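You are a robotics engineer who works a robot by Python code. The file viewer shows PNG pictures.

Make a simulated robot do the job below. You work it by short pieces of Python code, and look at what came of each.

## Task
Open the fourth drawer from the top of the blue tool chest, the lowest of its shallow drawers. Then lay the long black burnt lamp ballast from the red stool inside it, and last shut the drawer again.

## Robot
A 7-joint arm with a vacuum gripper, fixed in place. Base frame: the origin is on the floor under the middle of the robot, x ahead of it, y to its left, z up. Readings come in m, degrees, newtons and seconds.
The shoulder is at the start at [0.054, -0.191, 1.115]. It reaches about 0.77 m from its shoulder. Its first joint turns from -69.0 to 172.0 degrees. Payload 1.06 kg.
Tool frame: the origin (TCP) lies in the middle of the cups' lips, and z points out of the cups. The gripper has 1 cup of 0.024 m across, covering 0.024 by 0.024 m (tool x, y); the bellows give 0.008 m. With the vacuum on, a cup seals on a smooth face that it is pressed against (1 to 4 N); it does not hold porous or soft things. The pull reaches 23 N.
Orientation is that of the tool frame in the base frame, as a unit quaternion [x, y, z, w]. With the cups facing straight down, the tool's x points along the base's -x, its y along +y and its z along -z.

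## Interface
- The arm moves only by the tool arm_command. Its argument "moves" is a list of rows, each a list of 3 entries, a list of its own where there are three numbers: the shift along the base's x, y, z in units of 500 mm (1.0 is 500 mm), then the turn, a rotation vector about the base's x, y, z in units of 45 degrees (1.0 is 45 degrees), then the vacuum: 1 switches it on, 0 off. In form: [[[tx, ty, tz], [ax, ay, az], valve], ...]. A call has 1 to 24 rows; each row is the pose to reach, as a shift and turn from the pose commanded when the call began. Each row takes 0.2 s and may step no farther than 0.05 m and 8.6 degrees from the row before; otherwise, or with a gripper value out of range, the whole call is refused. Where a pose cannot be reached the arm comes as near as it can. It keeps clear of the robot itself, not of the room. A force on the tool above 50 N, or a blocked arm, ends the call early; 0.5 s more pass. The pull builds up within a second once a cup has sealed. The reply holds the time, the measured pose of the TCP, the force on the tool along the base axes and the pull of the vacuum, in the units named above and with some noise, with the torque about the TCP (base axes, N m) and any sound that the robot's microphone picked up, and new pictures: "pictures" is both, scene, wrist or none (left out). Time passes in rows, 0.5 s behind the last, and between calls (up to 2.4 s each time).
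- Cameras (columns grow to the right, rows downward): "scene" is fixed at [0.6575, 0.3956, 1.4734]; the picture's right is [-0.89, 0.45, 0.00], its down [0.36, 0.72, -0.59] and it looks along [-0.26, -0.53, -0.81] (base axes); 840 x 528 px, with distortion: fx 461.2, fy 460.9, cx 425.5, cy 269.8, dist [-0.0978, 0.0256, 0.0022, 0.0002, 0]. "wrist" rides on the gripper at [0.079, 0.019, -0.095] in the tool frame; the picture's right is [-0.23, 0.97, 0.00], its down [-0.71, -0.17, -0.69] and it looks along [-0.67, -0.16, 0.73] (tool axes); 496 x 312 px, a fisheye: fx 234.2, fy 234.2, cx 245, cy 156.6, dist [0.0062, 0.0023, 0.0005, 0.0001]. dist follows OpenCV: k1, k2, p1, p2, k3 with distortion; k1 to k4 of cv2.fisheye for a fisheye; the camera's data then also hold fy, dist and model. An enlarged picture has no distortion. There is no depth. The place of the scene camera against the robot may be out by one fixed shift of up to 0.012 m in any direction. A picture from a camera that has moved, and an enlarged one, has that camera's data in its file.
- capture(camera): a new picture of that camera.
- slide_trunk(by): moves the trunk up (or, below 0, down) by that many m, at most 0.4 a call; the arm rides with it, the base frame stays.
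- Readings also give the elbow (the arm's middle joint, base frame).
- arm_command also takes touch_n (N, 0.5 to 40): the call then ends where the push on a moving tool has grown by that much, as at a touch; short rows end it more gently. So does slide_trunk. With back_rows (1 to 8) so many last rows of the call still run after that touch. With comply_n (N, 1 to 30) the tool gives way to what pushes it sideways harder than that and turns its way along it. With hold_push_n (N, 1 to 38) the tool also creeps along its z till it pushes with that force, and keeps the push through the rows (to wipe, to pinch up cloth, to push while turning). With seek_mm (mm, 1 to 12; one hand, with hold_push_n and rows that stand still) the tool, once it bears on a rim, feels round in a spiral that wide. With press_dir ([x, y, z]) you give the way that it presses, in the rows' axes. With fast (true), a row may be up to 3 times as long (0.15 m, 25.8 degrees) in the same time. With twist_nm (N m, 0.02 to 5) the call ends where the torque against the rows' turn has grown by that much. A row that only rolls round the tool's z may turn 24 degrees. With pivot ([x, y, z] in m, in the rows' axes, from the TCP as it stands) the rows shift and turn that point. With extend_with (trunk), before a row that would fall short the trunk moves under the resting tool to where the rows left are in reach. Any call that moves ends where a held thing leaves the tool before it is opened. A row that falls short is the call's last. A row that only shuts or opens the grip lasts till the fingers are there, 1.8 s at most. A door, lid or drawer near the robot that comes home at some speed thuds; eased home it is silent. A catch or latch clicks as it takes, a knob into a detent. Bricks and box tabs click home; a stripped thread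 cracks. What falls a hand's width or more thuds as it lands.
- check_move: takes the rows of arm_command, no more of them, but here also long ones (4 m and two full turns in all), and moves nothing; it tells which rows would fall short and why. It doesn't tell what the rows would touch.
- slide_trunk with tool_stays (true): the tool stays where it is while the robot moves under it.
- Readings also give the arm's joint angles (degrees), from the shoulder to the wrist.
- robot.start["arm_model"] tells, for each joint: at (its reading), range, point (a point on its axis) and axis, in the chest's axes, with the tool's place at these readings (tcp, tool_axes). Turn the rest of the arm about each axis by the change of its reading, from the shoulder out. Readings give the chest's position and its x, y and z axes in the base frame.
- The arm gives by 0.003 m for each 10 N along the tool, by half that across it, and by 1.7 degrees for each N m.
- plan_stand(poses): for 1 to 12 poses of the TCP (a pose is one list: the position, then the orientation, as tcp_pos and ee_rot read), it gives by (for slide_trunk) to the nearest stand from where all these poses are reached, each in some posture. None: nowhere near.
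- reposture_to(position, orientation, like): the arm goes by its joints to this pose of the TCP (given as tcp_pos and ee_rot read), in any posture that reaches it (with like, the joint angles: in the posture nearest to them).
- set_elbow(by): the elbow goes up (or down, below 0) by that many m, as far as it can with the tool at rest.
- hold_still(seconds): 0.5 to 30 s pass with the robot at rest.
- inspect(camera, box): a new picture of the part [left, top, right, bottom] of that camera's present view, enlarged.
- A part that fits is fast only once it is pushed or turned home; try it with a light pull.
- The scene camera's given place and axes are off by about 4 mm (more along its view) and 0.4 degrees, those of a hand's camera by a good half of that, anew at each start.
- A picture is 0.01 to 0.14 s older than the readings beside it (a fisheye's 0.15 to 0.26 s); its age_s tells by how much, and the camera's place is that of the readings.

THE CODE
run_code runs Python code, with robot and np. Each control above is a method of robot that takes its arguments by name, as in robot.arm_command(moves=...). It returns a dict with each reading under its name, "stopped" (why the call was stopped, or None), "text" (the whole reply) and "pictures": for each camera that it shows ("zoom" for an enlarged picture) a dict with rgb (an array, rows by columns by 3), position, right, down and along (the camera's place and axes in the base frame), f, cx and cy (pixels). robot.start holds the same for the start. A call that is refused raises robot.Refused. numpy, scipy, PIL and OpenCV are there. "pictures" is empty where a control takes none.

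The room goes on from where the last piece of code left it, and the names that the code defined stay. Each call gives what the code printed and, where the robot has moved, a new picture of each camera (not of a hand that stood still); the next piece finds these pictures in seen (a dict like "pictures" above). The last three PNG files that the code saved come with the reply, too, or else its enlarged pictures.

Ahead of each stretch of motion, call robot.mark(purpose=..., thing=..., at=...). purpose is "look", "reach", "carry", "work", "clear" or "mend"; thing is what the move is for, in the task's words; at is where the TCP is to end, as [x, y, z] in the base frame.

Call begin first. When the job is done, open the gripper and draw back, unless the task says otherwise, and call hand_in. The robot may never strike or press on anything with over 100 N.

Request:
begin()

```text
The code runs in /workdir/runs/start0.
t: 0.0
tcp_pos: [0.2561, -0.3591, 0.7967]
ee_rot: [0.0, 1.0, -0.001, 0.0]
wrist_force: [0.2, 0.2, 0.0]
moment: [0.03, 0.0, -0.02]
pull: 0.0
joint angles: [-29.3, 70.9, 23.2, 141.8, 57.8, -80.5, 42.3]
elbow: [-0.0016, -0.4817, 1.0434]
trunk travel left (down, up): [-0.407, 0.086]
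chest position: [0.0357, -0.0002, 1.1236]
chest axes: [[0.9128, 0.0, -0.4085], [0.0, 1.0, 0.0], [0.4085, 0.0, 0.9128]]
at 0 s; pictures: scene, wrist
```

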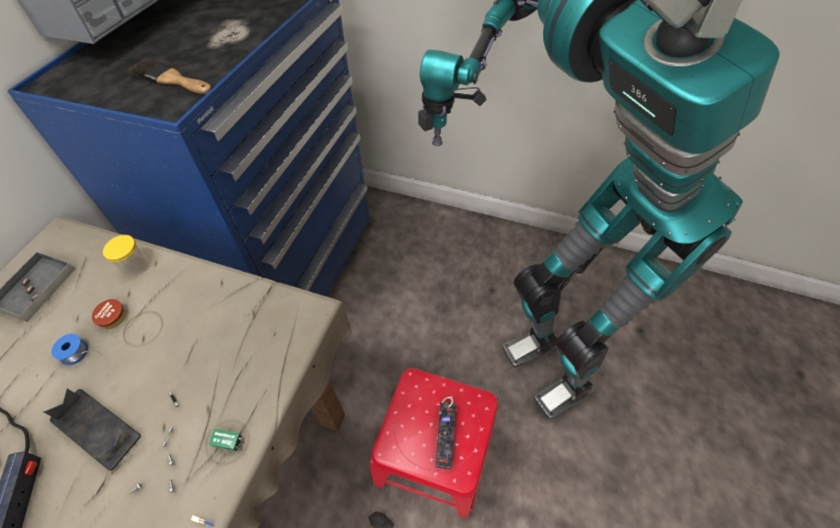

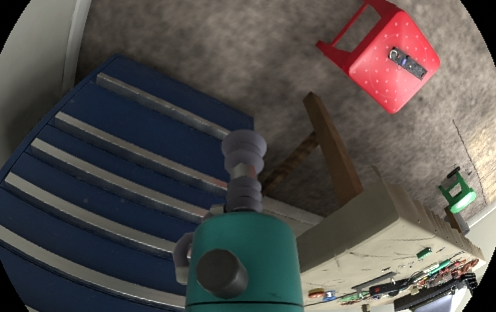

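```python
print(robot.start.keys())
for k,v in robot.start.items():
    if k!='pictures': print(k, v)
for c,p in robot.start['pictures'].items():
    print(c, {k:v for k,v in p.items() if k!='rgb'})
z1=robot.inspect(camera='scene', box=[160,0,400,150])
z2=robot.inspect(camera='scene', box=[180,140,420,300])
z3=robot.inspect(camera='scene', box=[360,360,520,520])
print(z1['text'])
print({k:v for k,v in z1['pictures']['zoom'].items() if k!='rgb'}, z1['pictures']['zoom']['rgb'].shape)
```

```text
dict_keys(['stopped', 'text', 't', 'tcp_pos', 'ee_rot', 'wrist_force', 'moment', 'pull', 'joint angles', 'elbow', 'trunk travel left (down, up)', 'chest position', 'chest axes', 'pictures', 'arm_model'])
stopped None
text t: 0.0
tcp_pos: [0.2561, -0.3591, 0.7967]
ee_rot: [0.0, 1.0, -0.001, 0.0]
wrist_force: [0.2, 0.2, 0.0]
moment: [0.03, 0.0, -0.02]
pull: 0.0
joint angles: [-29.3, 70.9, 23.2, 141.8, 57.8, -80.5, 42.3]
elbow: [-0.0016, -0.4817, 1.0434]
trunk travel left (down, up): [-0.407, 0.086]
chest position: [0.0357, -0.0002, 1.1236]
chest axes: [[0.9128, 0.0, -0.4085], [0.0, 1.0, 0.0], [0.4085, 0.0, 0.9128]]
t 0.0
tcp_pos [0.2561, -0.3591, 0.7967]
ee_rot [0.0, 1.0, -0.001, 0.0]
wrist_force [0.2, 0.2, 0.0]
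moment [0.03, 0.0, -0.02]
pull 0.0
joint angles [-29.3, 70.9, 23.2, 141.8, 57.8, -80.5, 42.3]
elbow [-0.0016, -0.4817, 1.0434]
trunk travel left (down, up) [-0.407, 0.086]
chest position [0.0357, -0.0002, 1.1236]
chest axes [[0.9128, 0.0, -0.4085], [0.0, 1.0, 0.0], [0.4085, 0.0, 0.9128]]
arm_model {'at': [-29.27, 70.93, 23.23, 141.84, 57.8, -80.5, 42.26], 'range': [[-66.0, 170.0], [-23.0, 147.0], [-147.0, 147.0], [2.0, 144.0], [-164.0, 164.0], [-115.0, 115.0], [-172.0, 172.0]], 'point': [[0.02, -0.1244, 0.0], [0.02, -0.1914, 0.0], [0.0056, -0.2769, -0.0258], [0.0001, -0.4802, -0.0895], [0.0848, -0.4407, -0.0842], [0.2601, -0.359, -0.04], [0.2826, -0.3591, -0.0902]], 'axis': [[0.0, -1.0, 0.0], [-0.8723, 0.0, 0.4889], [-0.1597, -0.9451, -0.285], [0.0806, -0.3002, 0.9505], [0.7334, 0.6636, 0.1474], [0.6141, -0.7398, 0.275], [0.4086, -0.0001, -0.9127]], 'slides': [False, False, False, False, False, False, False], 'tcp': [0.3349, -0.3591, -0.207], 'tool_axes': [[-0.9127, -0.0004, -0.4086], [-0.0003, 1.0, -0.0003], [0.4086, -0.0001, -0.9127]]}
scene {'position': array([0.6575, 0.3956, 1.4734]), 'right': array([-0.8943,  0.4474,  0.    ]), 'down': array([ 0.3622,  0.724 , -0.587 ]), 'along': array([-0.2626, -0.525 , -0.8096]), 'f': 461.2, 'cx': 425.5, 'cy': 269.8, 'fy': 460.9, 'dist': array([-0.0978,  0.0256,  0.0022,  0.0002,  0.    ]), 'model': 'radial', 'age_s': 0.111}
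wrist {'position': array([ 0.179 , -0.3411,  0.8928]), 'right': array([2.348e-01, 9.720e-01, 5.000e-04]), 'down': array([ 0.7076, -0.1713,  0.6855]), 'along': array([ 0.6664, -0.1605, -0.728 ]), 'f': 234.2, 'cx': 245.0, 'cy': 156.6, 'fy': 234.2, 'dist': array([0.0062, 0.0023, 0.0005, 0.0001]), 'model': 'fisheye', 'age_s': 0.232}
3.13 times; it has an f, cx and cy of its own
{'position': array([0.6575, 0.3956, 1.4734]), 'right': array([-0.8943,  0.4474,  0.    ]), 'down': array([ 0.3622,  0.724 , -0.587 ]), 'along': array([-0.2626, -0.525 , -0.8096]), 'f': 1443.5, 'cx': 903.7, 'cy': 904.3, 'age_s': 0.111} (526, 840, 3)
at 0 s; pictures: 002_zoom.png, 003_zoom.png, 004_zoom.png
```

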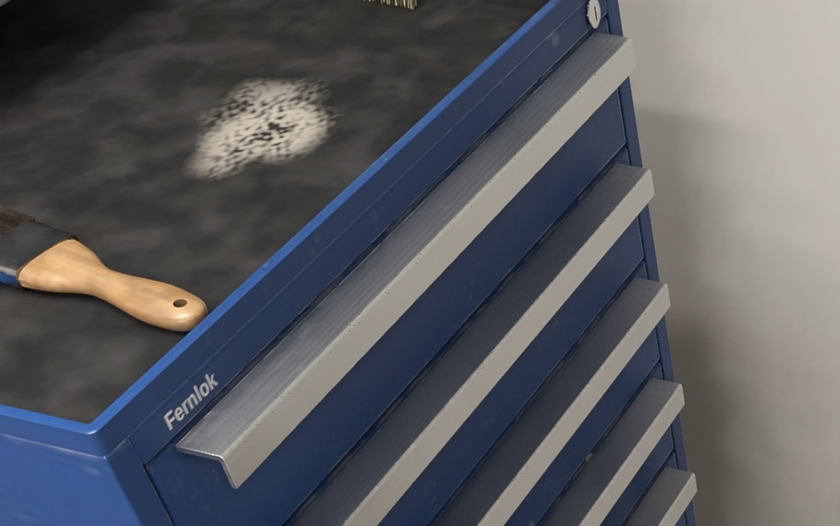

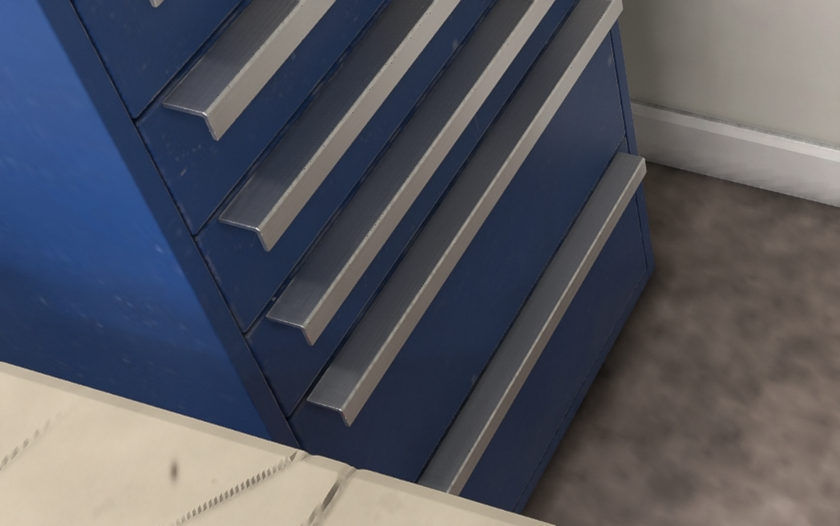

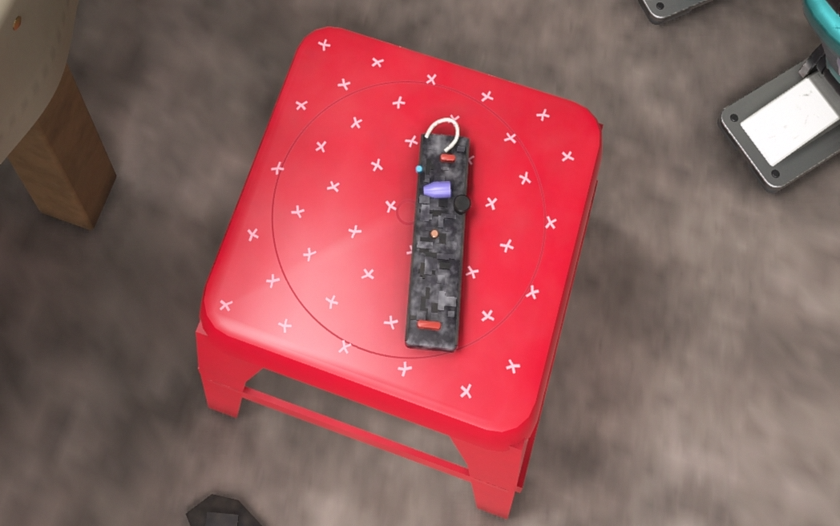

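```python
import cv2
from PIL import Image
from scipy.spatial.transform import Rotation as R
def ray(p,u,v):
    f=p['f']; fy=p.get('fy',f)
    K=np.array([[f,0,p['cx']],[0,fy,p['cy']],[0,0,1.]])
    pt=np.array([[[u,v]]],float)
    if p.get('model')=='fisheye':
        x,y=cv2.fisheye.undistortPoints(pt,K,np.array(p['dist']))[0,0]
    elif 'dist' in p:
        x,y=cv2.undistortPointsIter(pt,K,np.array(p['dist']),None,None,(3,100,1e-9))[0,0]
    else:
        x,y=(u-p['cx'])/f,(v-p['cy'])/fy
    d=x*np.array(p['right'])+y*np.array(p['down'])+np.array(p['along'])
    return np.array(p['position']),d/np.linalg.norm(d)
def proj(p,P):
    P=np.atleast_2d(P)-p['position']
    c=np.stack([P@p['right'],P@p['down'],P@p['along']],1)
    f=p['f']; fy=p.get('fy',f)
    K=np.array([[f,0,p['cx']],[0,fy,p['cy']],[0,0,1.]])
    if p.get('model')=='fisheye':
        return cv2.fisheye.projectPoints(c[None],np.zeros(3),np.zeros(3),K,np.array(p['dist']))[0].reshape(-1,2)
    return cv2.projectPoints(c,np.zeros(3),np.zeros(3),K,np.array(p.get('dist',np.zeros(5))))[0].reshape(-1,2)
def tri(*rays):
    A=np.zeros((3,3));b=np.zeros(3)
    for o,d in rays:
        M=np.eye(3)-np.outer(d,d);A+=M;b+=M@o
    X=np.linalg.solve(A,b)
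    return X,[np.linalg.norm(np.cross(X-o,d)) for o,d in rays]
def onplane(r,n,c):
    o,d=r;n=np.array(n,float);return o+d*(c-n@o)/(n@d)
np.set_printoptions(precision=4,suppress=True)
Z1,Z2,Z3=[z['pictures']['zoom'] for z in (z1,z2,z3)]
S0=robot.start['pictures']['scene'];W0=robot.start['pictures']['wrist']
Z4=robot.inspect(camera='scene', box=[400,390,490,475])['pictures']['zoom']
Z5=robot.inspect(camera='wrist', box=[320,0,460,120])['pictures']['zoom']
Z6=robot.inspect(camera='wrist', box=[0,40,240,260])['pictures']['zoom']
```

```text
at 0 s; pictures: 005_zoom.png, 006_zoom.png, 007_zoom.png
```

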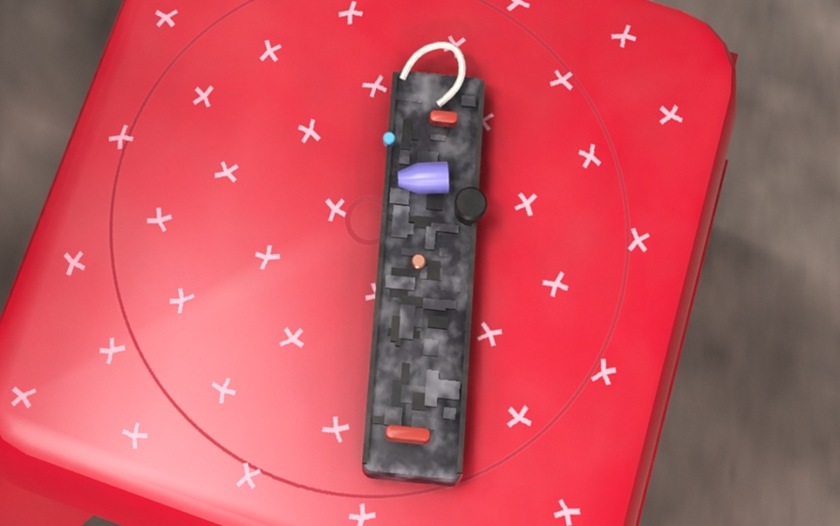

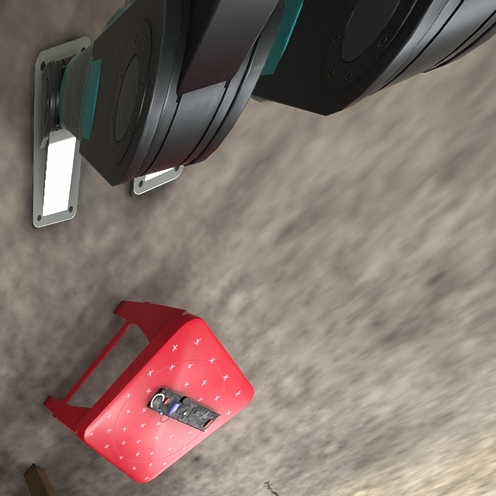

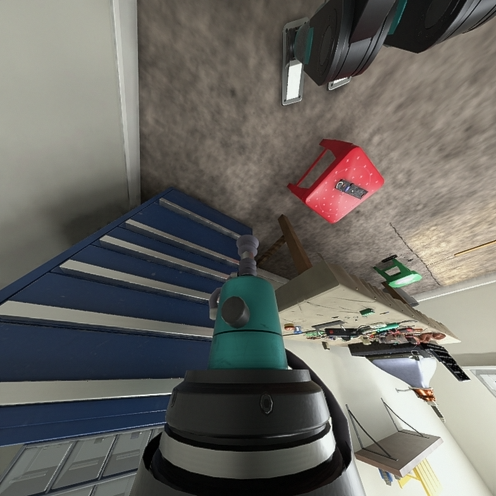

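```python
for Z in (Z5,Z6): print({k:v for k,v in Z.items() if k!='rgb'})
Z7=robot.inspect(camera='wrist', box=[385,42,430,84])['pictures']['zoom']
Z8=robot.inspect(camera='wrist', box=[30,90,100,160])['pictures']['zoom']
Z9=robot.inspect(camera='scene', box=[390,20,520,160])['pictures']['zoom']
for Z in (Z7,Z8): print({k:v for k,v in Z.items() if k!='rgb'})
```

```text
{'position': array([ 0.179 , -0.3411,  0.8928]), 'right': array([0.2348, 0.972 , 0.0005]), 'down': array([ 0.7076, -0.1713,  0.6855]), 'along': array([ 0.6664, -0.1605, -0.728 ]), 'f': 250.3, 'cx': -41.0, 'cy': 536.6, 'age_s': 0.232}
{'position': array([ 0.179 , -0.3411,  0.8928]), 'right': array([0.2348, 0.972 , 0.0005]), 'down': array([ 0.7076, -0.1713,  0.6855]), 'along': array([ 0.6664, -0.1605, -0.728 ]), 'f': 115.6, 'cx': 247.8, 'cy': 247.8, 'age_s': 0.232}
{'position': array([ 0.179 , -0.3411,  0.8928]), 'right': array([0.2348, 0.972 , 0.0005]), 'down': array([ 0.7076, -0.1713,  0.6855]), 'along': array([ 0.6664, -0.1605, -0.728 ]), 'f': 1189.8, 'cx': -839.2, 'cy': 878.9, 'age_s': 0.232}
{'position': array([ 0.179 , -0.3411,  0.8928]), 'right': array([0.2348, 0.972 , 0.0005]), 'down': array([ 0.7076, -0.1713,  0.6855]), 'along': array([ 0.6664, -0.1605, -0.728 ]), 'f': 780.3, 'cx': 1049.9, 'cy': 402.6, 'age_s': 0.232}
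at 0 s; pictures: 008_zoom.png, 009_zoom.png, 010_zoom.png
```

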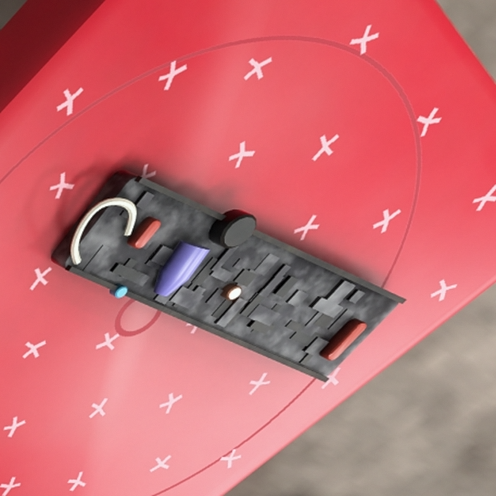

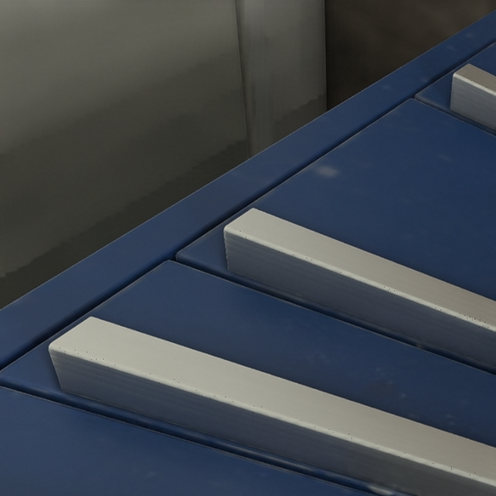

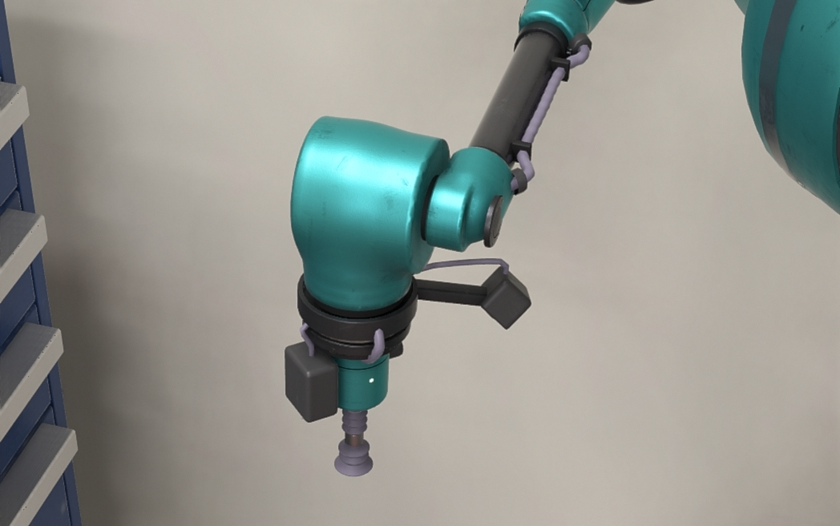

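```python
for n,a,b in [('cyan',(389,138),(119,292)),('peg',(418,261),(234,294)),('cap',(471,203),(238,232)),('redbig',(408,434),(344,341)),('redsm',(443,117),(147,233)),('c1',(363,464),(329,381)),('c2',(463,474),(405,301)),('c3',(393,72),(68,268)),('c4',(484,80),(141,177))]:
    print(n,tri(ray(Z4,*a),ray(Z7,*b)))
for n,a,b in [('h4t',(682,385),(49,347)),('h4b',(684,405),(91,317)),('h5t',(695,474),(224,229)),('h5b',(697,491),(254,208)),('h4root',(651,378),(62,391)),('h5root',(666,467),(227,271))]:
    print(n,tri(ray(Z1,*a),ray(Z8,*b)))
print('h6',tri(ray(Z2,644,158),ray(Z8,453,74)))
print(proj(Z9,np.array(robot.start['tcp_pos'])))
Z10=robot.inspect(camera='scene', box=[220,180,320,280])['pictures']['zoom']
Z11=robot.inspect(camera='scene', box=[295,80,385,170])['pictures']['zoom']
Z12=robot.inspect(camera='wrist', box=[255,175,335,245])['pictures']['zoom']
```

```text
cyan (array([0.4537, 0.0553, 0.3015]), [np.float64(0.007597354424394001), np.float64(0.007597354424394081)])
peg (array([0.467 , 0.107 , 0.3024]), [np.float64(0.007436694077907795), np.float64(0.0074366940779077954)])
cap (array([0.4365, 0.0967, 0.3058]), [np.float64(0.007538000329724435), np.float64(0.007538000329724462)])
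redbig (array([0.5028, 0.1657, 0.3027]), [np.float64(0.007450164520551724), np.float64(0.007450164520551787)])
redsm (array([0.4287, 0.0586, 0.3033]), [np.float64(0.007124989437193117), np.float64(0.007124989437193012)])
c1 (array([0.5236, 0.1676, 0.3012]), [np.float64(0.006991446374471181), np.float64(0.006991446374471177)])
c2 (array([0.4902, 0.1884, 0.3   ]), [np.float64(0.007842880779162474), np.float64(0.00784288077916253)])
c3 (array([0.4379, 0.0301, 0.2997]), [np.float64(0.007107295960726077), np.float64(0.007107295960726192)])
c4 (array([0.4046, 0.0512, 0.3   ]), [np.float64(0.007327945260482513), np.float64(0.007327945260482383)])
h4t (array([ 0.2904, -0.8309,  0.6171]), [np.float64(0.0024812010986447084), np.float64(0.0024812010986447904)])
h4b (array([ 0.2906, -0.8335,  0.5931]), [np.float64(0.002976194707887758), np.float64(0.0029761947078877343)])
h5t (array([ 0.2906, -0.8313,  0.5122]), [np.float64(0.004287706949028219), np.float64(0.004287706949028101)])
h5b (array([ 0.2906, -0.8332,  0.4886]), [np.float64(0.003985909330458039), np.float64(0.003985909330457803)])
h4root (array([ 0.3132, -0.8576,  0.6155]), [np.float64(0.002271364026846148), np.float64(0.0022713640268461647)])
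h5root (array([ 0.3134, -0.8567,  0.5114]), [np.float64(0.004129136152340616), np.float64(0.00412913615234074)])
h6 (array([ 0.2911, -0.8391,  0.2739]), [np.float64(0.006656868918528679), np.float64(0.006656868918528603)])
[[344.683  459.4115]]
at 0 s; pictures: 011_zoom.png, 012_zoom.png, 013_zoom.png
```

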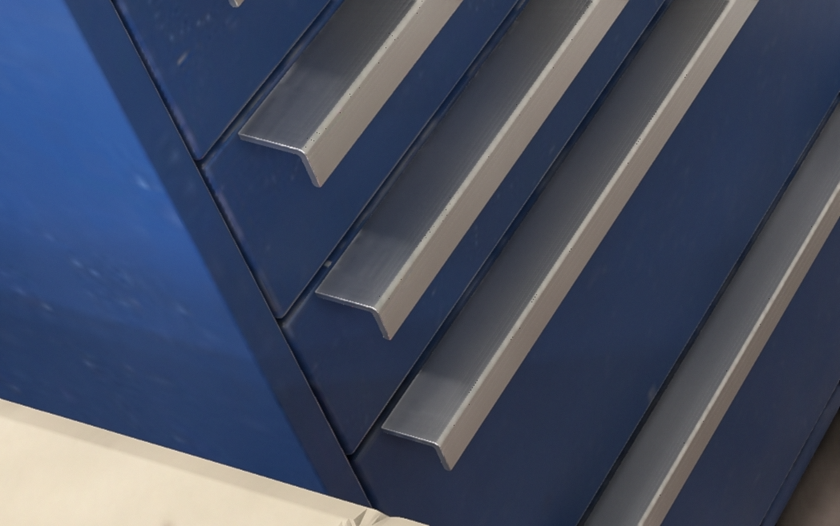

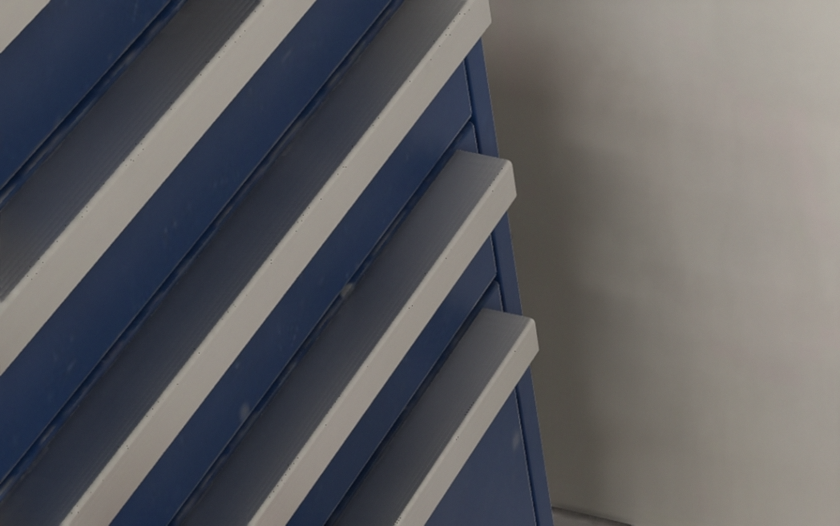

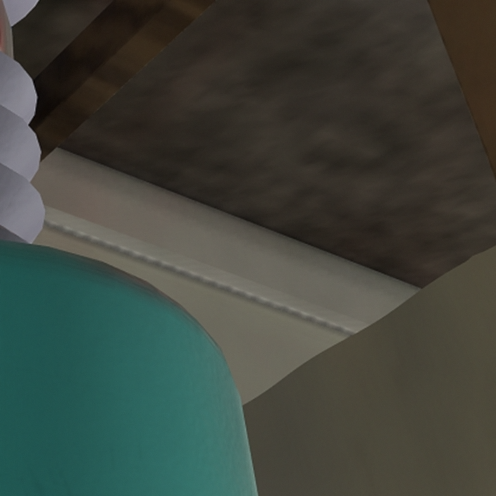

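```python
for n,a in [('h4t',(377,309)),('h4root',(316,292))]:
    print(n,onplane(ray(Z10,*a),[0,0,1],0.617))
for n,a in [('h4t',(512,161)),('h4root',(458,150))]:
    print(n,onplane(ray(Z11,*a),[0,0,1],0.617))
Z13=robot.inspect(camera='scene', box=[410,110,470,160])['pictures']['zoom']
Z14=robot.inspect(camera='wrist', box=[205,110,285,190])['pictures']['zoom']
Z15=robot.inspect(camera='wrist', box=[80,40,140,100])['pictures']['zoom']
tcp0=np.array(robot.start['tcp_pos'])
print(proj(Z13,tcp0),proj(Z14,tcp0), Z13['f'], Z14['f'])
```

```text
h4t [ 0.6969 -0.4252  0.617 ]
h4root [ 0.72   -0.4485  0.617 ]
h4t [ 0.2911 -0.8283  0.617 ]
h4root [ 0.3144 -0.8515  0.617 ]
[[365.571  334.3455]] [[254.1949 195.172 ]] 4689.9 1421.1
at 0 s; pictures: 014_zoom.png, 015_zoom.png, 016_zoom.png
```

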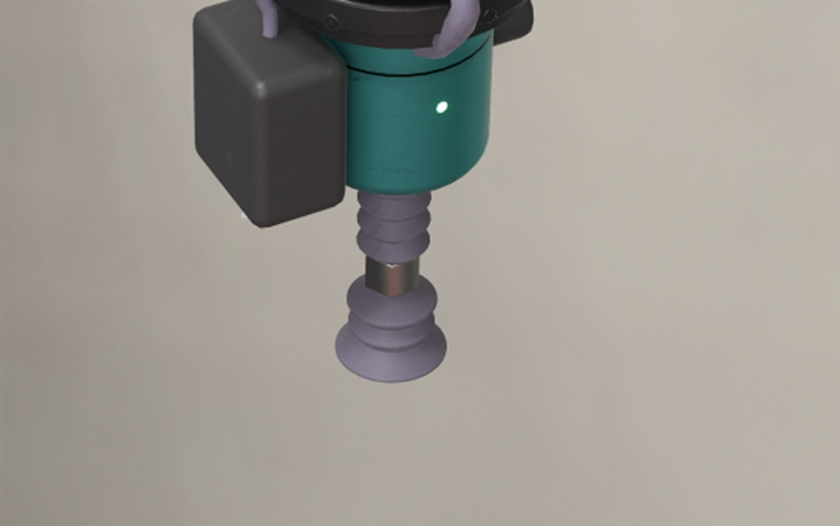

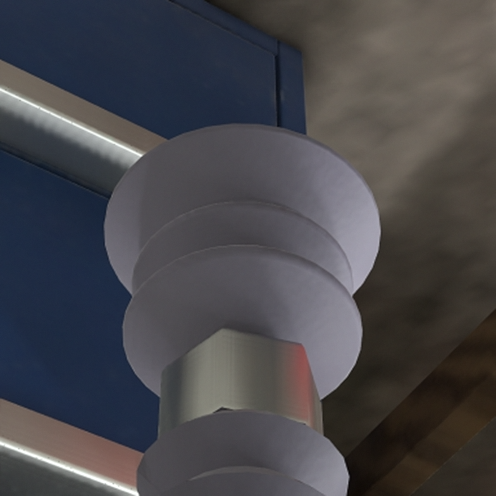

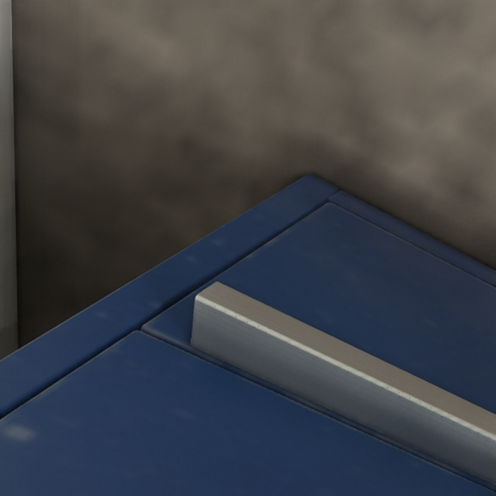

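```python
from scipy.optimize import least_squares
def corr(p,x,kind,Rt=None):
    q=dict(p)
    if kind=='s':
        dt=x[0:3];dr=R.from_rotvec(x[3:6])
    else:
        A=np.stack([p['right'],p['down'],p['along']],1)
        dt=A@x[6:9];dr=R.from_rotvec(A@x[9:12])
    q['position']=np.array(p['position'])+dt
    for k in('right','down','along'): q[k]=dr.apply(p[k])
    return q
obs=[]
for n,a,b in [('cyan',(389,138),(119,292)),('peg',(418,261),(234,294)),('cap',(471,203),(238,232)),('redbig',(408,434),(344,341)),('redsm',(443,117),(147,233)),('c1',(363,464),(329,381)),('c2',(463,474),(405,301)),('c3',(393,72),(68,268)),('c4',(484,80),(141,177))]:
    obs.append((n,[(Z4,'s',a),(Z7,'w',b)]))
for n,a,b in [('h4t',(512,161),(49,347)),('h4b',(517,196),(91,317)),('h5t',(534,319),(224,229)),('h5b',(539,349),(254,208)),('h4root',(458,150),(62,391)),('h5root',(482,308),(227,271)),('gap45',(497,280),(174,259)),('gap34',(472,118),(-5,384))]:
    obs.append((n,[(Z11,'s',a),(Z8,'w',b)]))
obs.append(('h6t',[(Z2,'s',(644,158)),(Z15,'w',(195,296))]))
obs.append(('gap56',[(Z2,'s',(626,134)),(Z15,'w',(139,328))]))
obs.append(('floor',[(Z2,'s',(654,272)),(Z15,'w',(310,173))]))
known=[(tcp0,Z13,'s',(391,346),0.0006),(tcp0,Z14,'w',(242.5,222),0.005)]
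def pts(x):
    return {n:tri(*[ray(corr(p,x,k),*uv) for p,k,uv in o])[0] for n,o in obs}
def res(x):
    r=list(x/np.array([.008]*3+[np.radians(.35)]*3+[.0025]*3+[np.radians(.22)]*3))
    P=pts(x)
    for n,o in obs:
        for p,k,uv in o:
            oo,d=ray(corr(p,x,k),*uv);v=P[n]-oo
            r+=list(np.cross(v/np.linalg.norm(v),d)/0.0007)
    for X,p,k,uv,s in known:
        oo,d=ray(corr(p,x,k),*uv);v=X-oo
        r+=list(np.cross(v/np.linalg.norm(v),d)/s)
    r.append(P['floor'][2]/0.006)
    r+=list((P['h4t']-P['h6t'])[:2]/0.002)
    r+=list((P['gap34']-P['gap56'])[:2]/0.002)
    return np.array(r)
sol=least_squares(res,np.zeros(12),x_scale=0.003);X=sol.x
print(X[:3],np.degrees(X[3:6]),X[6:9],np.degrees(X[9:]),sol.cost)
P=pts(X)
for n in P: print(n,P[n])
h=P['h4t'][2]
for n,a in [('h4t',(377,309)),('h4root',(316,292))]:
    print(n,onplane(ray(corr(Z10,X,'s'),*a),[0,0,1],h))
```

```text
[-0.0011 -0.006  -0.0055] [-0.2565 -0.1494  0.0695] [ 0.0005 -0.0018 -0.0052] [0.0877 0.1734 0.1635] 10.654954186418783
cyan [0.4525 0.052  0.3108]
peg [0.4655 0.1031 0.312 ]
cap [0.4353 0.0929 0.3154]
redbig [0.5009 0.1612 0.3126]
redsm [0.4277 0.0551 0.3127]
c1 [0.5216 0.1632 0.3112]
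c2 [0.4884 0.1835 0.3102]
c3 [0.4369 0.0271 0.3089]
c4 [0.4038 0.0478 0.3095]
h4t [ 0.29   -0.8513  0.6071]
h4b [ 0.2898 -0.8523  0.5837]
h5t [ 0.2905 -0.8518  0.4996]
h5b [ 0.2901 -0.8513  0.4772]
h4root [ 0.3132 -0.8761  0.6066]
h5root [ 0.3141 -0.8777  0.4985]
gap45 [ 0.2982 -0.8919  0.504 ]
gap34 [ 0.2986 -0.8893  0.6141]
h6t [ 0.2909 -0.8524  0.2626]
gap56 [ 0.2971 -0.8902  0.2713]
floor [ 0.2825 -0.9151 -0.0013]
h4t [ 0.6995 -0.4428  0.6071]
h4root [ 0.7228 -0.4665  0.6071]
at 0 s; pictures: none, as the robot has not moved
```

```python
n_in=np.array([0.7071,-0.7071,0]); along=np.array([0.7071,0.7071,0])
def Rxz(x,z):
    z=np.array(z,float);z/=np.linalg.norm(z);x=np.array(x,float);x-=z*(x@z);x/=np.linalg.norm(x)
    return R.from_matrix(np.stack([x,np.cross(z,x),z],1))
Rd=Rxz([0,0,-1],n_in)
F=np.array([0.518,-0.671,0.545])
Rdown=R.from_quat([0,1,0,0])
def pose(p,r): return [float(v) for v in list(p)+list(r.as_quat())]
for name,ps in [('drawer',[pose(F,Rd),pose(F-0.22*n_in,Rd),pose(F-0.26*n_in,Rd)]),('ballast',[pose([0.475,0.125,0.30],Rdown)]),('place',[pose(F-0.12*n_in,Rdown),pose(F-0.12*n_in+[0,0,0.15],Rdown)]),
   ('all',[pose(F,Rd),pose(F-0.22*n_in,Rd),pose(F-0.26*n_in,Rd),pose([0.475,0.125,0.30],Rdown),pose(F-0.12*n_in,Rdown),pose(F-0.12*n_in+[0,0,0.15],Rdown)])]:
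    print(name,robot.plan_stand(poses=ps)['text'])
# table corner, chest top
S=corr(S0,X,'s');W=corr(W0,X,'w')
print('table corner',tri(ray(S,343,301),ray(W,398,217)))
print('table leg foot',onplane(ray(S,335,430),[0,0,1],0),onplane(ray(W,311,93),[0,0,1],0))
for uv in [(343,301),(300,388),(222,527),(60,218)]: print(onplane(ray(S,*uv),[0,0,1],0.72))
print('chest top corner',onplane(ray(S,181,123),n_in,n_in@F))
```

```text
drawer by: -0.4
ballast by: -0.4
place by: -0.4
all by: -0.4
table corner (array([ 0.5894, -0.1238,  0.6944]), [np.float64(0.0020623044061595344), np.float64(0.002062304406159466)])
table leg foot [ 0.723  -0.1365  0.    ] [ 0.6914 -0.1639  0.    ]
[ 0.5905 -0.1049  0.72  ]
[0.7194 0.0274 0.72  ]
[0.8936 0.1848 0.72  ]
[ 1.1149 -0.6225  0.72  ]
chest top corner [ 0.7487 -0.4403  0.9689]
at 0 s; pictures: scene, wrist
```

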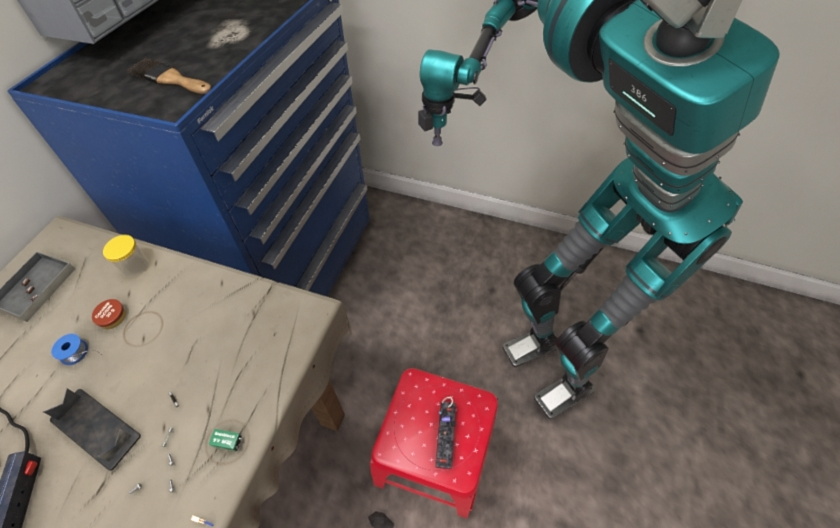

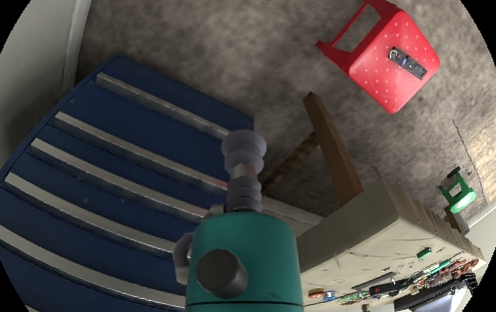

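```python
Z3c=corr(Z3,X,'s')
for uv in [(320,28),(597,108),(520,432),(203,312)]: print('stool',onplane(ray(Z3c,*uv),[0,0,1],0.29))
Z5c=corr(Z5,X,'w')
print('knee L',onplane(ray(S,585,345),[0,1,0],0.11),'knee R',onplane(ray(S,538,288),[0,1,0],-0.11))
robot.mark(purpose='reach',thing='fourth drawer of the blue tool chest',at=[float(v) for v in F])
r=robot.slide_trunk(by=-0.25)
print(r['text'])
```

```text
stool [ 0.4684 -0.1014  0.29  ]
stool [0.2915 0.0675 0.29  ]
stool [0.4727 0.2532 0.29  ]
stool [0.6496 0.0704 0.29  ]
knee L [0.0899 0.11   0.4676] knee R [ 0.0621 -0.11    0.4041]
t: 3.5
tcp_pos: [0.2501, -0.36, 0.5293]
ee_rot: [-0.001, 0.999, 0.001, -0.044]
wrist_force: [0.2, 0.6, 0.0]
moment: [-0.02, 0.01, 0.03]
pull: 0.0
joint angles: [6.8, 30.7, 20.1, 144.0, 40.6, -115.0, 15.4]
elbow: [-0.0137, -0.3534, 0.6387]
trunk travel left (down, up): [-0.157, 0.336]
chest position: [0.0912, -0.0002, 0.8756]
chest axes: [[0.7529, 0.0, -0.6582], [0.0, 1.0, 0.0], [0.6582, 0.0, 0.7529]]
at 4 s; pictures: scene, wrist
```

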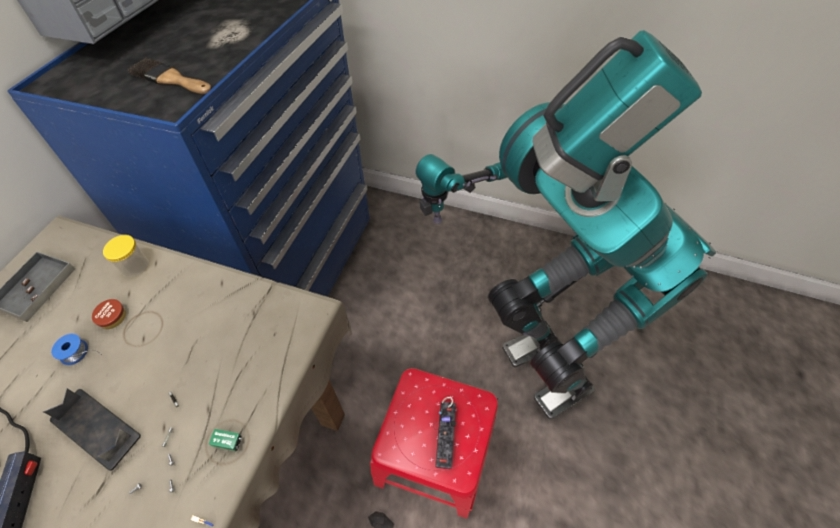

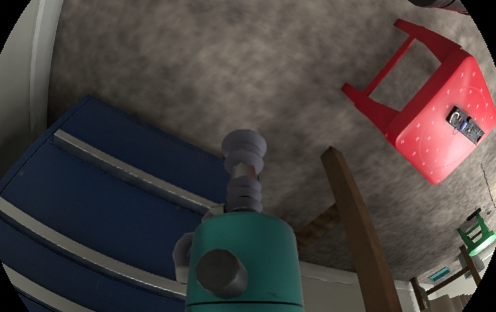

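```python
cur=r
W1=seen['wrist']
W1c=corr(W1,X,'w')
for n in P: print(n,proj(W1c,P[n]))
def row(p,Rt,p0,R0,v): return [[float(a) for a in (np.array(p)-p0)/0.5],[float(a) for a in (Rt*R0.inv()).as_rotvec()/np.radians(45)],v]
p0=np.array(cur['tcp_pos']);R0=R.from_quat(cur['ee_rot'])
for off in (0,-0.05,-0.1):
    Fo=F+off*along
    print(off,robot.check_move(moves=[row(Fo-0.08*n_in,Rd,p0,R0,0),row(Fo+0.01*n_in,Rd,p0,R0,0),row(Fo-0.25*n_in,Rd,p0,R0,0)])['text'])
for name,ps in [('drawer',[pose(F,Rd),pose(F-0.22*n_in,Rd),pose(F-0.26*n_in,Rd)]),('ballast',[pose([0.475,0.125,0.30],Rdown)]),('place',[pose(F-0.12*n_in,Rdown),pose(F-0.12*n_in+[0,0,0.15],Rdown)])]:
    print(name,robot.plan_stand(poses=ps)['text'])
Z16=robot.inspect(camera='wrist', box=[35,85,105,155])['pictures']['zoom']
Z17=robot.inspect(camera='wrist', box=[442,100,490,148])['pictures']['zoom']
```

```text
cyan [[455.9841 129.459 ]]
peg [[469.2452 131.608 ]]
cap [[470.9152 121.5914]]
redbig [[479.6258 140.5857]]
redsm [[460.2279 119.945 ]]
c1 [[477.2002 146.817 ]]
c2 [[485.6564 134.5586]]
c3 [[449.4995 124.3322]]
c4 [[459.6405 109.5946]]
h4t [[-35.2468 251.5394]]
h4b [[-29.3805 240.9472]]
h5t [[ -6.4759 206.497 ]]
h5b [[ -0.4517 197.8872]]
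h4root [[-28.5606 257.8661]]
h5root [[ -2.2157 214.6949]]
gap45 [[-10.6559 211.4327]]
gap34 [[-37.3562 255.3887]]
h6t [[ 53.7915 134.6178]]
gap56 [[ 45.6014 141.9719]]
floor [[89.0341 93.4026]]
0 every row is in reach
-0.05 every row is in reach
-0.1 every row is in reach
drawer by: -0.1
ballast by: -0.1
place by: -0.1
at 4 s; pictures: scene, wrist, 030_zoom.png, 031_zoom.png
```

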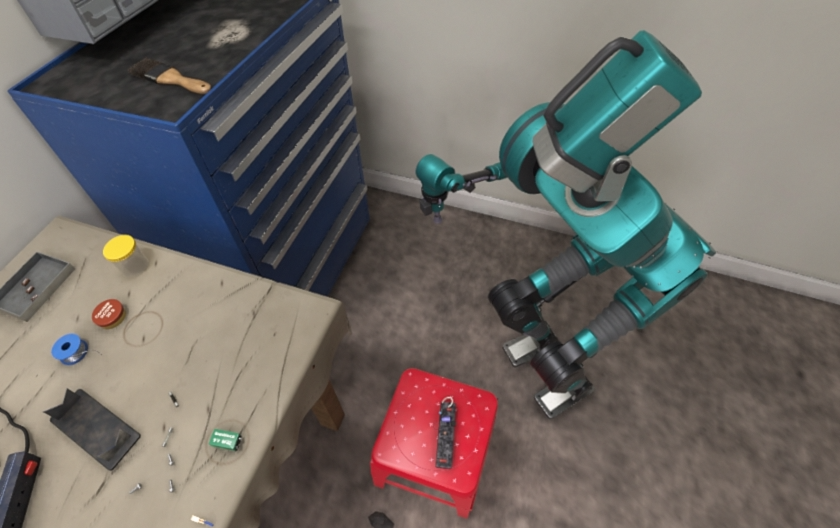

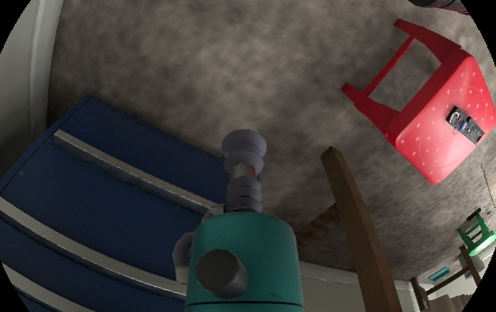

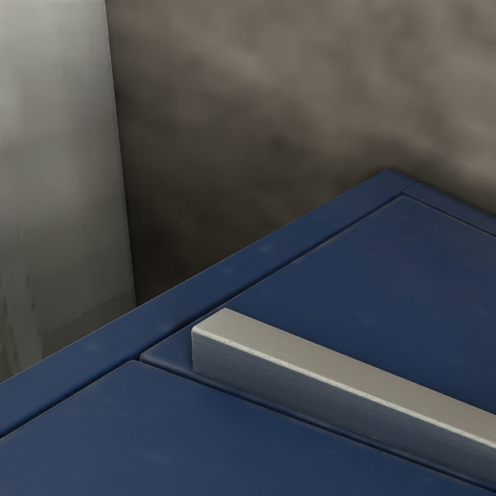

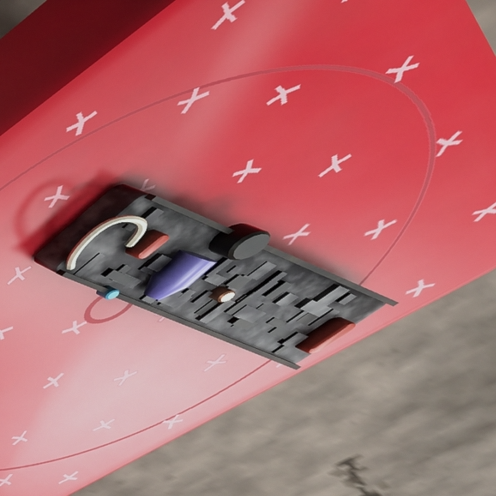

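```python
od=dict(obs)
for n,uv in [('h6t',(191,329)),('gap56',(138,357)),('floor',(389,168))]: od[n].append((Z16,'w',uv))
for n,uv in [('cyan',(110,295)),('peg',(227,297)),('cap',(251,246)),('c1',(299,369)),('c2',(398,304)),('redbig',(329,337)),('c3',(58,271)),('c4',(152,195))]: od[n].append((Z17,'w',uv))
sol=least_squares(res,X,x_scale=0.003);X=sol.x
print(X[:3],np.degrees(X[3:6]),X[6:9],np.degrees(X[9:]),sol.cost)
P=pts(X)
for n in P: print(n,P[n], tri(*[ray(corr(p,X,k),*uv) for p,k,uv in od[n]])[1])
h=P['h4t'][2]
for n,a in [('h4t',(377,309)),('h4root',(316,292))]:
    print(n,onplane(ray(corr(Z10,X,'s'),*a),[0,0,1],h))
from scipy.spatial.transform import Slerp
def path(pa,Ra,pb,Rb,n,ease=True):
    sl=Slerp([0,1],R.concatenate([Ra,Rb]));out=[]
    for i in range(1,n+1):
        s=i/n
        if ease: s=0.5*s+0.5*(3*s*s-2*s**3)
        out.append((pa+(pb-pa)*s,sl(min(s,1))))
    return out
pre=F-0.08*n_in
pl=path(p0,R0,pre,Rd,17)
print(np.degrees((Rd*R0.inv()).magnitude()))
print(robot.check_move(moves=[row(p,r_,p0,R0,0) for p,r_ in pl]))
```

```text
[ 0.0037  0.0035 -0.0034] [-0.3834  0.1226  0.215 ] [ 0.0001 -0.0011 -0.0072] [0.2352 0.2514 0.032 ] 30.789207744526777
cyan [0.4514 0.056  0.3072] [np.float64(0.00044278792458537873), np.float64(0.000318624107898017), np.float64(0.000328007431158468)]
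peg [0.4643 0.1077 0.3081] [np.float64(7.281775289482585e-05), np.float64(0.000209011030630765), np.float64(0.00013620039365944982)]
cap [0.4338 0.0973 0.3118] [np.float64(7.265543319913709e-05), np.float64(0.00037411922899846517), np.float64(0.0003232143979953893)]
redbig [0.4997 0.1663 0.3087] [np.float64(4.6608542985870695e-05), np.float64(0.0003284013432528324), np.float64(0.0002829321203651509)]
redsm [0.4263 0.0592 0.3088] [np.float64(0.0002138344286758136), np.float64(0.00021383442867586958)]
c1 [0.5206 0.1683 0.3068] [np.float64(0.00026710736671571437), np.float64(0.00034823164266702903), np.float64(0.00026959407871616294)]
c2 [0.4873 0.1887 0.3064] [np.float64(0.0005699917303366237), np.float64(0.00046154504567501347), np.float64(0.00015391099001528378)]
c3 [0.4355 0.0309 0.3042] [np.float64(0.0003865867173800653), np.float64(0.0005246756487121443), np.float64(0.0005595922082920066)]
c4 [0.4022 0.0516 0.3051] [np.float64(0.00013723516354972542), np.float64(0.00033644356235842883), np.float64(0.0002981973738689564)]
h4t [ 0.2906 -0.8557  0.6062] [np.float64(3.572726194616553e-05), np.float64(3.572726194616215e-05)]
h4b [ 0.2903 -0.8566  0.5827] [np.float64(3.501419026233531e-05), np.float64(3.501419026272205e-05)]
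h5t [ 0.2907 -0.8559  0.4981] [np.float64(6.552387488804659e-05), np.float64(6.552387488829484e-05)]
h5b [ 0.2903 -0.8554  0.4755] [np.float64(0.0006669564802306784), np.float64(0.0006669564802307803)]
h4root [ 0.3141 -0.8806  0.6056] [np.float64(0.00013435058934693512), np.float64(0.00013435058934708758)]
h5root [ 0.3146 -0.8819  0.4968] [np.float64(0.00023733559543605265), np.float64(0.000237335595435795)]
gap45 [ 0.2986 -0.8964  0.5024] [np.float64(0.0004115547054483148), np.float64(0.00041155470544826443)]
gap34 [ 0.2994 -0.894   0.6133] [np.float64(0.0004619029342087845), np.float64(0.00046190293420856097)]
h6t [ 0.2904 -0.8551  0.2611] [np.float64(0.00017008092430153367), np.float64(0.00037543263221692734), np.float64(0.00024969110266018094)]
gap56 [ 0.2969 -0.895   0.2669] [np.float64(0.0015288105277526047), np.float64(0.00027406643523213815), np.float64(0.0012848273825586294)]
floor [ 0.2815 -0.916   0.0008] [np.float64(0.0024560589513790885), np.float64(0.00029904949228924465), np.float64(0.0025472813455506343)]
h4t [ 0.7025 -0.4397  0.6062]
h4root [ 0.7261 -0.4634  0.6062]
102.87592717711132
{'stopped': None, 'text': 'every row is in reach', 'every row is in reach': '', 'pictures': {}}
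at 4 s; pictures: scene, wrist
```

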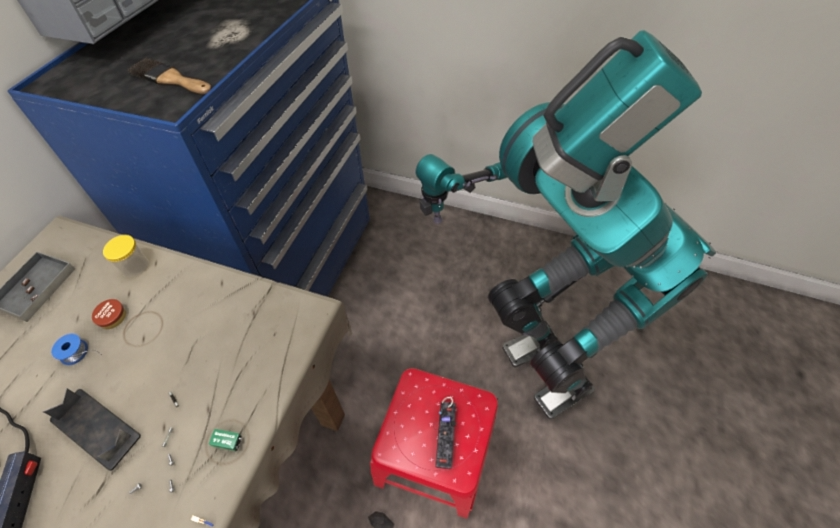

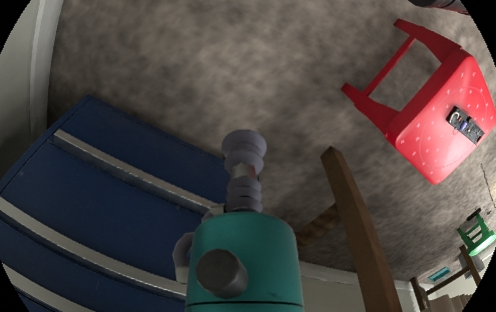

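```python
a=np.radians(45.2); along=np.array([np.cos(a),np.sin(a),0]); n_in=np.array([np.sin(a),-np.cos(a),0])
Rd=Rxz([0,0,-1],n_in)
F=np.array([0.520,-0.672,0.545])
pre=F-0.05*n_in
def go(pl,v,base=None,**kw):
    global cur
    if base is None: base=(np.array(cur['tcp_pos']),R.from_quat(cur['ee_rot']))
    vs=v if isinstance(v,(list,tuple)) else [v]*len(pl)
    cur=robot.arm_command(moves=[row(p,r_,base[0],base[1],vv) for (p,r_),vv in zip(pl,vs)],**kw)
    print(cur['text']); return cur
robot.mark(purpose='reach',thing='fourth drawer of the blue tool chest',at=[float(v) for v in F])
go(path(p0,R0,pre,Rd,16),0)
print(pre, R.from_quat(cur['ee_rot']).as_matrix())
```

```text
t: 7.1
tcp_pos: [0.4833, -0.6335, 0.5444]
ee_rot: [0.269, 0.655, -0.269, 0.653]
wrist_force: [-0.9, 0.2, -0.4]
moment: [-0.01, -0.01, 0.02]
pull: 0.0
joint angles: [56.0, 11.1, 44.7, 67.0, -12.6, 4.6, 9.6]
elbow: [0.203, -0.2711, 0.5862]
joints allow a turn about the tool's z of: [310.0, -220.0]
trunk travel left (down, up): [-0.157, 0.336]
chest position: [0.0911, 0.0001, 0.8766]
chest axes: [[0.7534, 0.0, -0.6575], [0.0, 1.0, 0.0], [0.6575, 0.0, 0.7534]]
[ 0.4845 -0.6368  0.545 ] [[-0.0026  0.7036  0.7106]
 [ 0.0011  0.7106 -0.7036]
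 [-1.     -0.0011 -0.0026]]
at 7 s; pictures: scene, wrist
```

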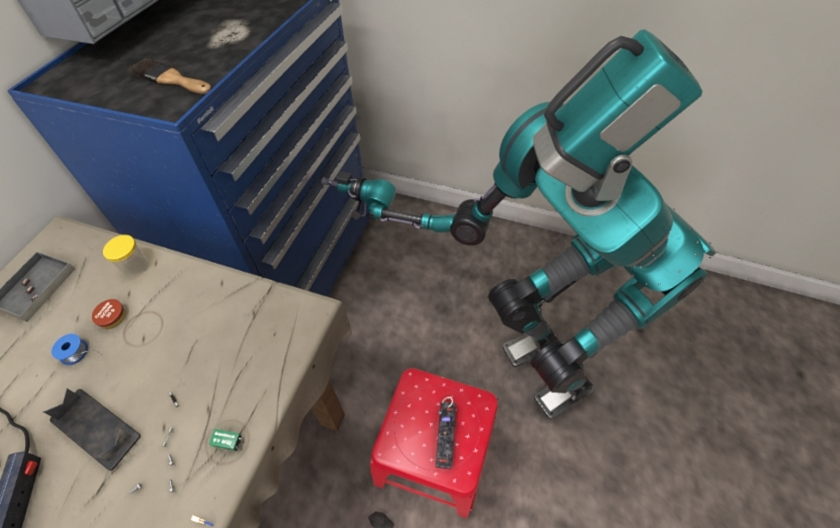

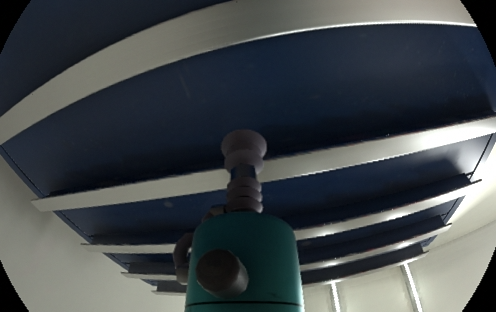

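```python
W2=robot.capture(camera='wrist')['pictures']['wrist'];W2c=corr(W2,X,'w')
def overlay(p,ptsets,name,sc=2):
    im=cv2.resize(np.ascontiguousarray(p['rgb']),None,fx=sc,fy=sc,interpolation=cv2.INTER_CUBIC)
    for pts_,col in ptsets:
        for u,v in proj(p,np.array(pts_)): cv2.circle(im,(int(round((u+.5)*sc-.5)),int(round((v+.5)*sc-.5))),2,col,-1)
    Image.fromarray(im).save(name)
ts=np.linspace(-0.293,0.293,31)
sets=[]
for z,col in [(0.606,(255,0,0)),(0.583,(255,0,0)),(0.498,(0,255,0)),(0.4755,(0,255,0))]:
    sets.append(([np.r_[(F-0.034*n_in+t*along)[:2],z] for t in ts],col))
sets.append(([F],(255,255,0)))
overlay(W2c,sets,'o.png')
print(W2['position'])
```

```text
[ 0.4302 -0.5542  0.4671]
at 7 s; pictures: o.png
```

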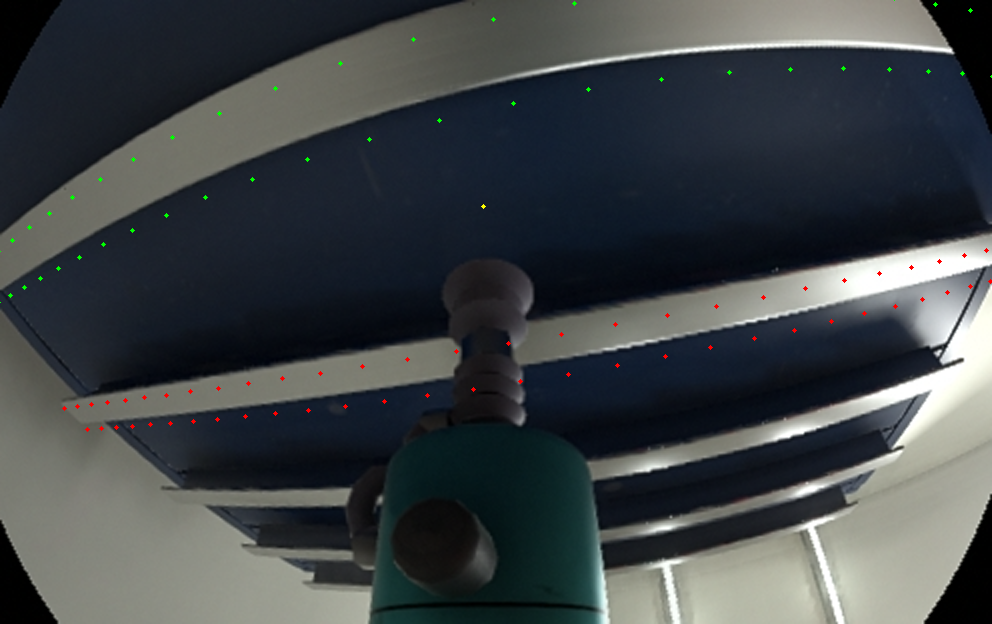

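```python
cur=robot.capture(camera='wrist') if False else cur
p0=np.array(cur['tcp_pos'])
rows=[[[float(v) for v in n_in*d/0.5],[0,0,0],1] for d in (0.015,0.03,0.045,0.055,0.062,0.069,0.075)]
cur=robot.arm_command(moves=rows,touch_n=3.0)
print(cur['text'])
print((np.array(cur['tcp_pos'])-F)@n_in)
```

```text
t: 10.0
tcp_pos: [0.521, -0.6729, 0.5456]
ee_rot: [0.269, 0.655, -0.27, 0.653]
wrist_force: [1.4, -3.5, 0.0]
moment: [-0.08, -0.06, -0.04]
pull: 23.1
joint angles: [66.3, 19.5, 43.3, 48.0, -9.3, 10.6, 4.9]
elbow: [0.242, -0.3123, 0.6234]
joints allow a turn about the tool's z of: [310.0, -200.0]
trunk travel left (down, up): [-0.157, 0.335]
chest position: [0.0913, -0.0001, 0.8766]
chest axes: [[0.7533, 0.0002, -0.6577], [0.0, 1.0, 0.0002], [0.6577, -0.0002, 0.7533]]
stopped in row 5: the force on the tool changed by as much as was asked; the commanded pose now lies on the row's line, as far along as the tool got
0.0013437415255037651
at 10 s; pictures: scene, wrist
```

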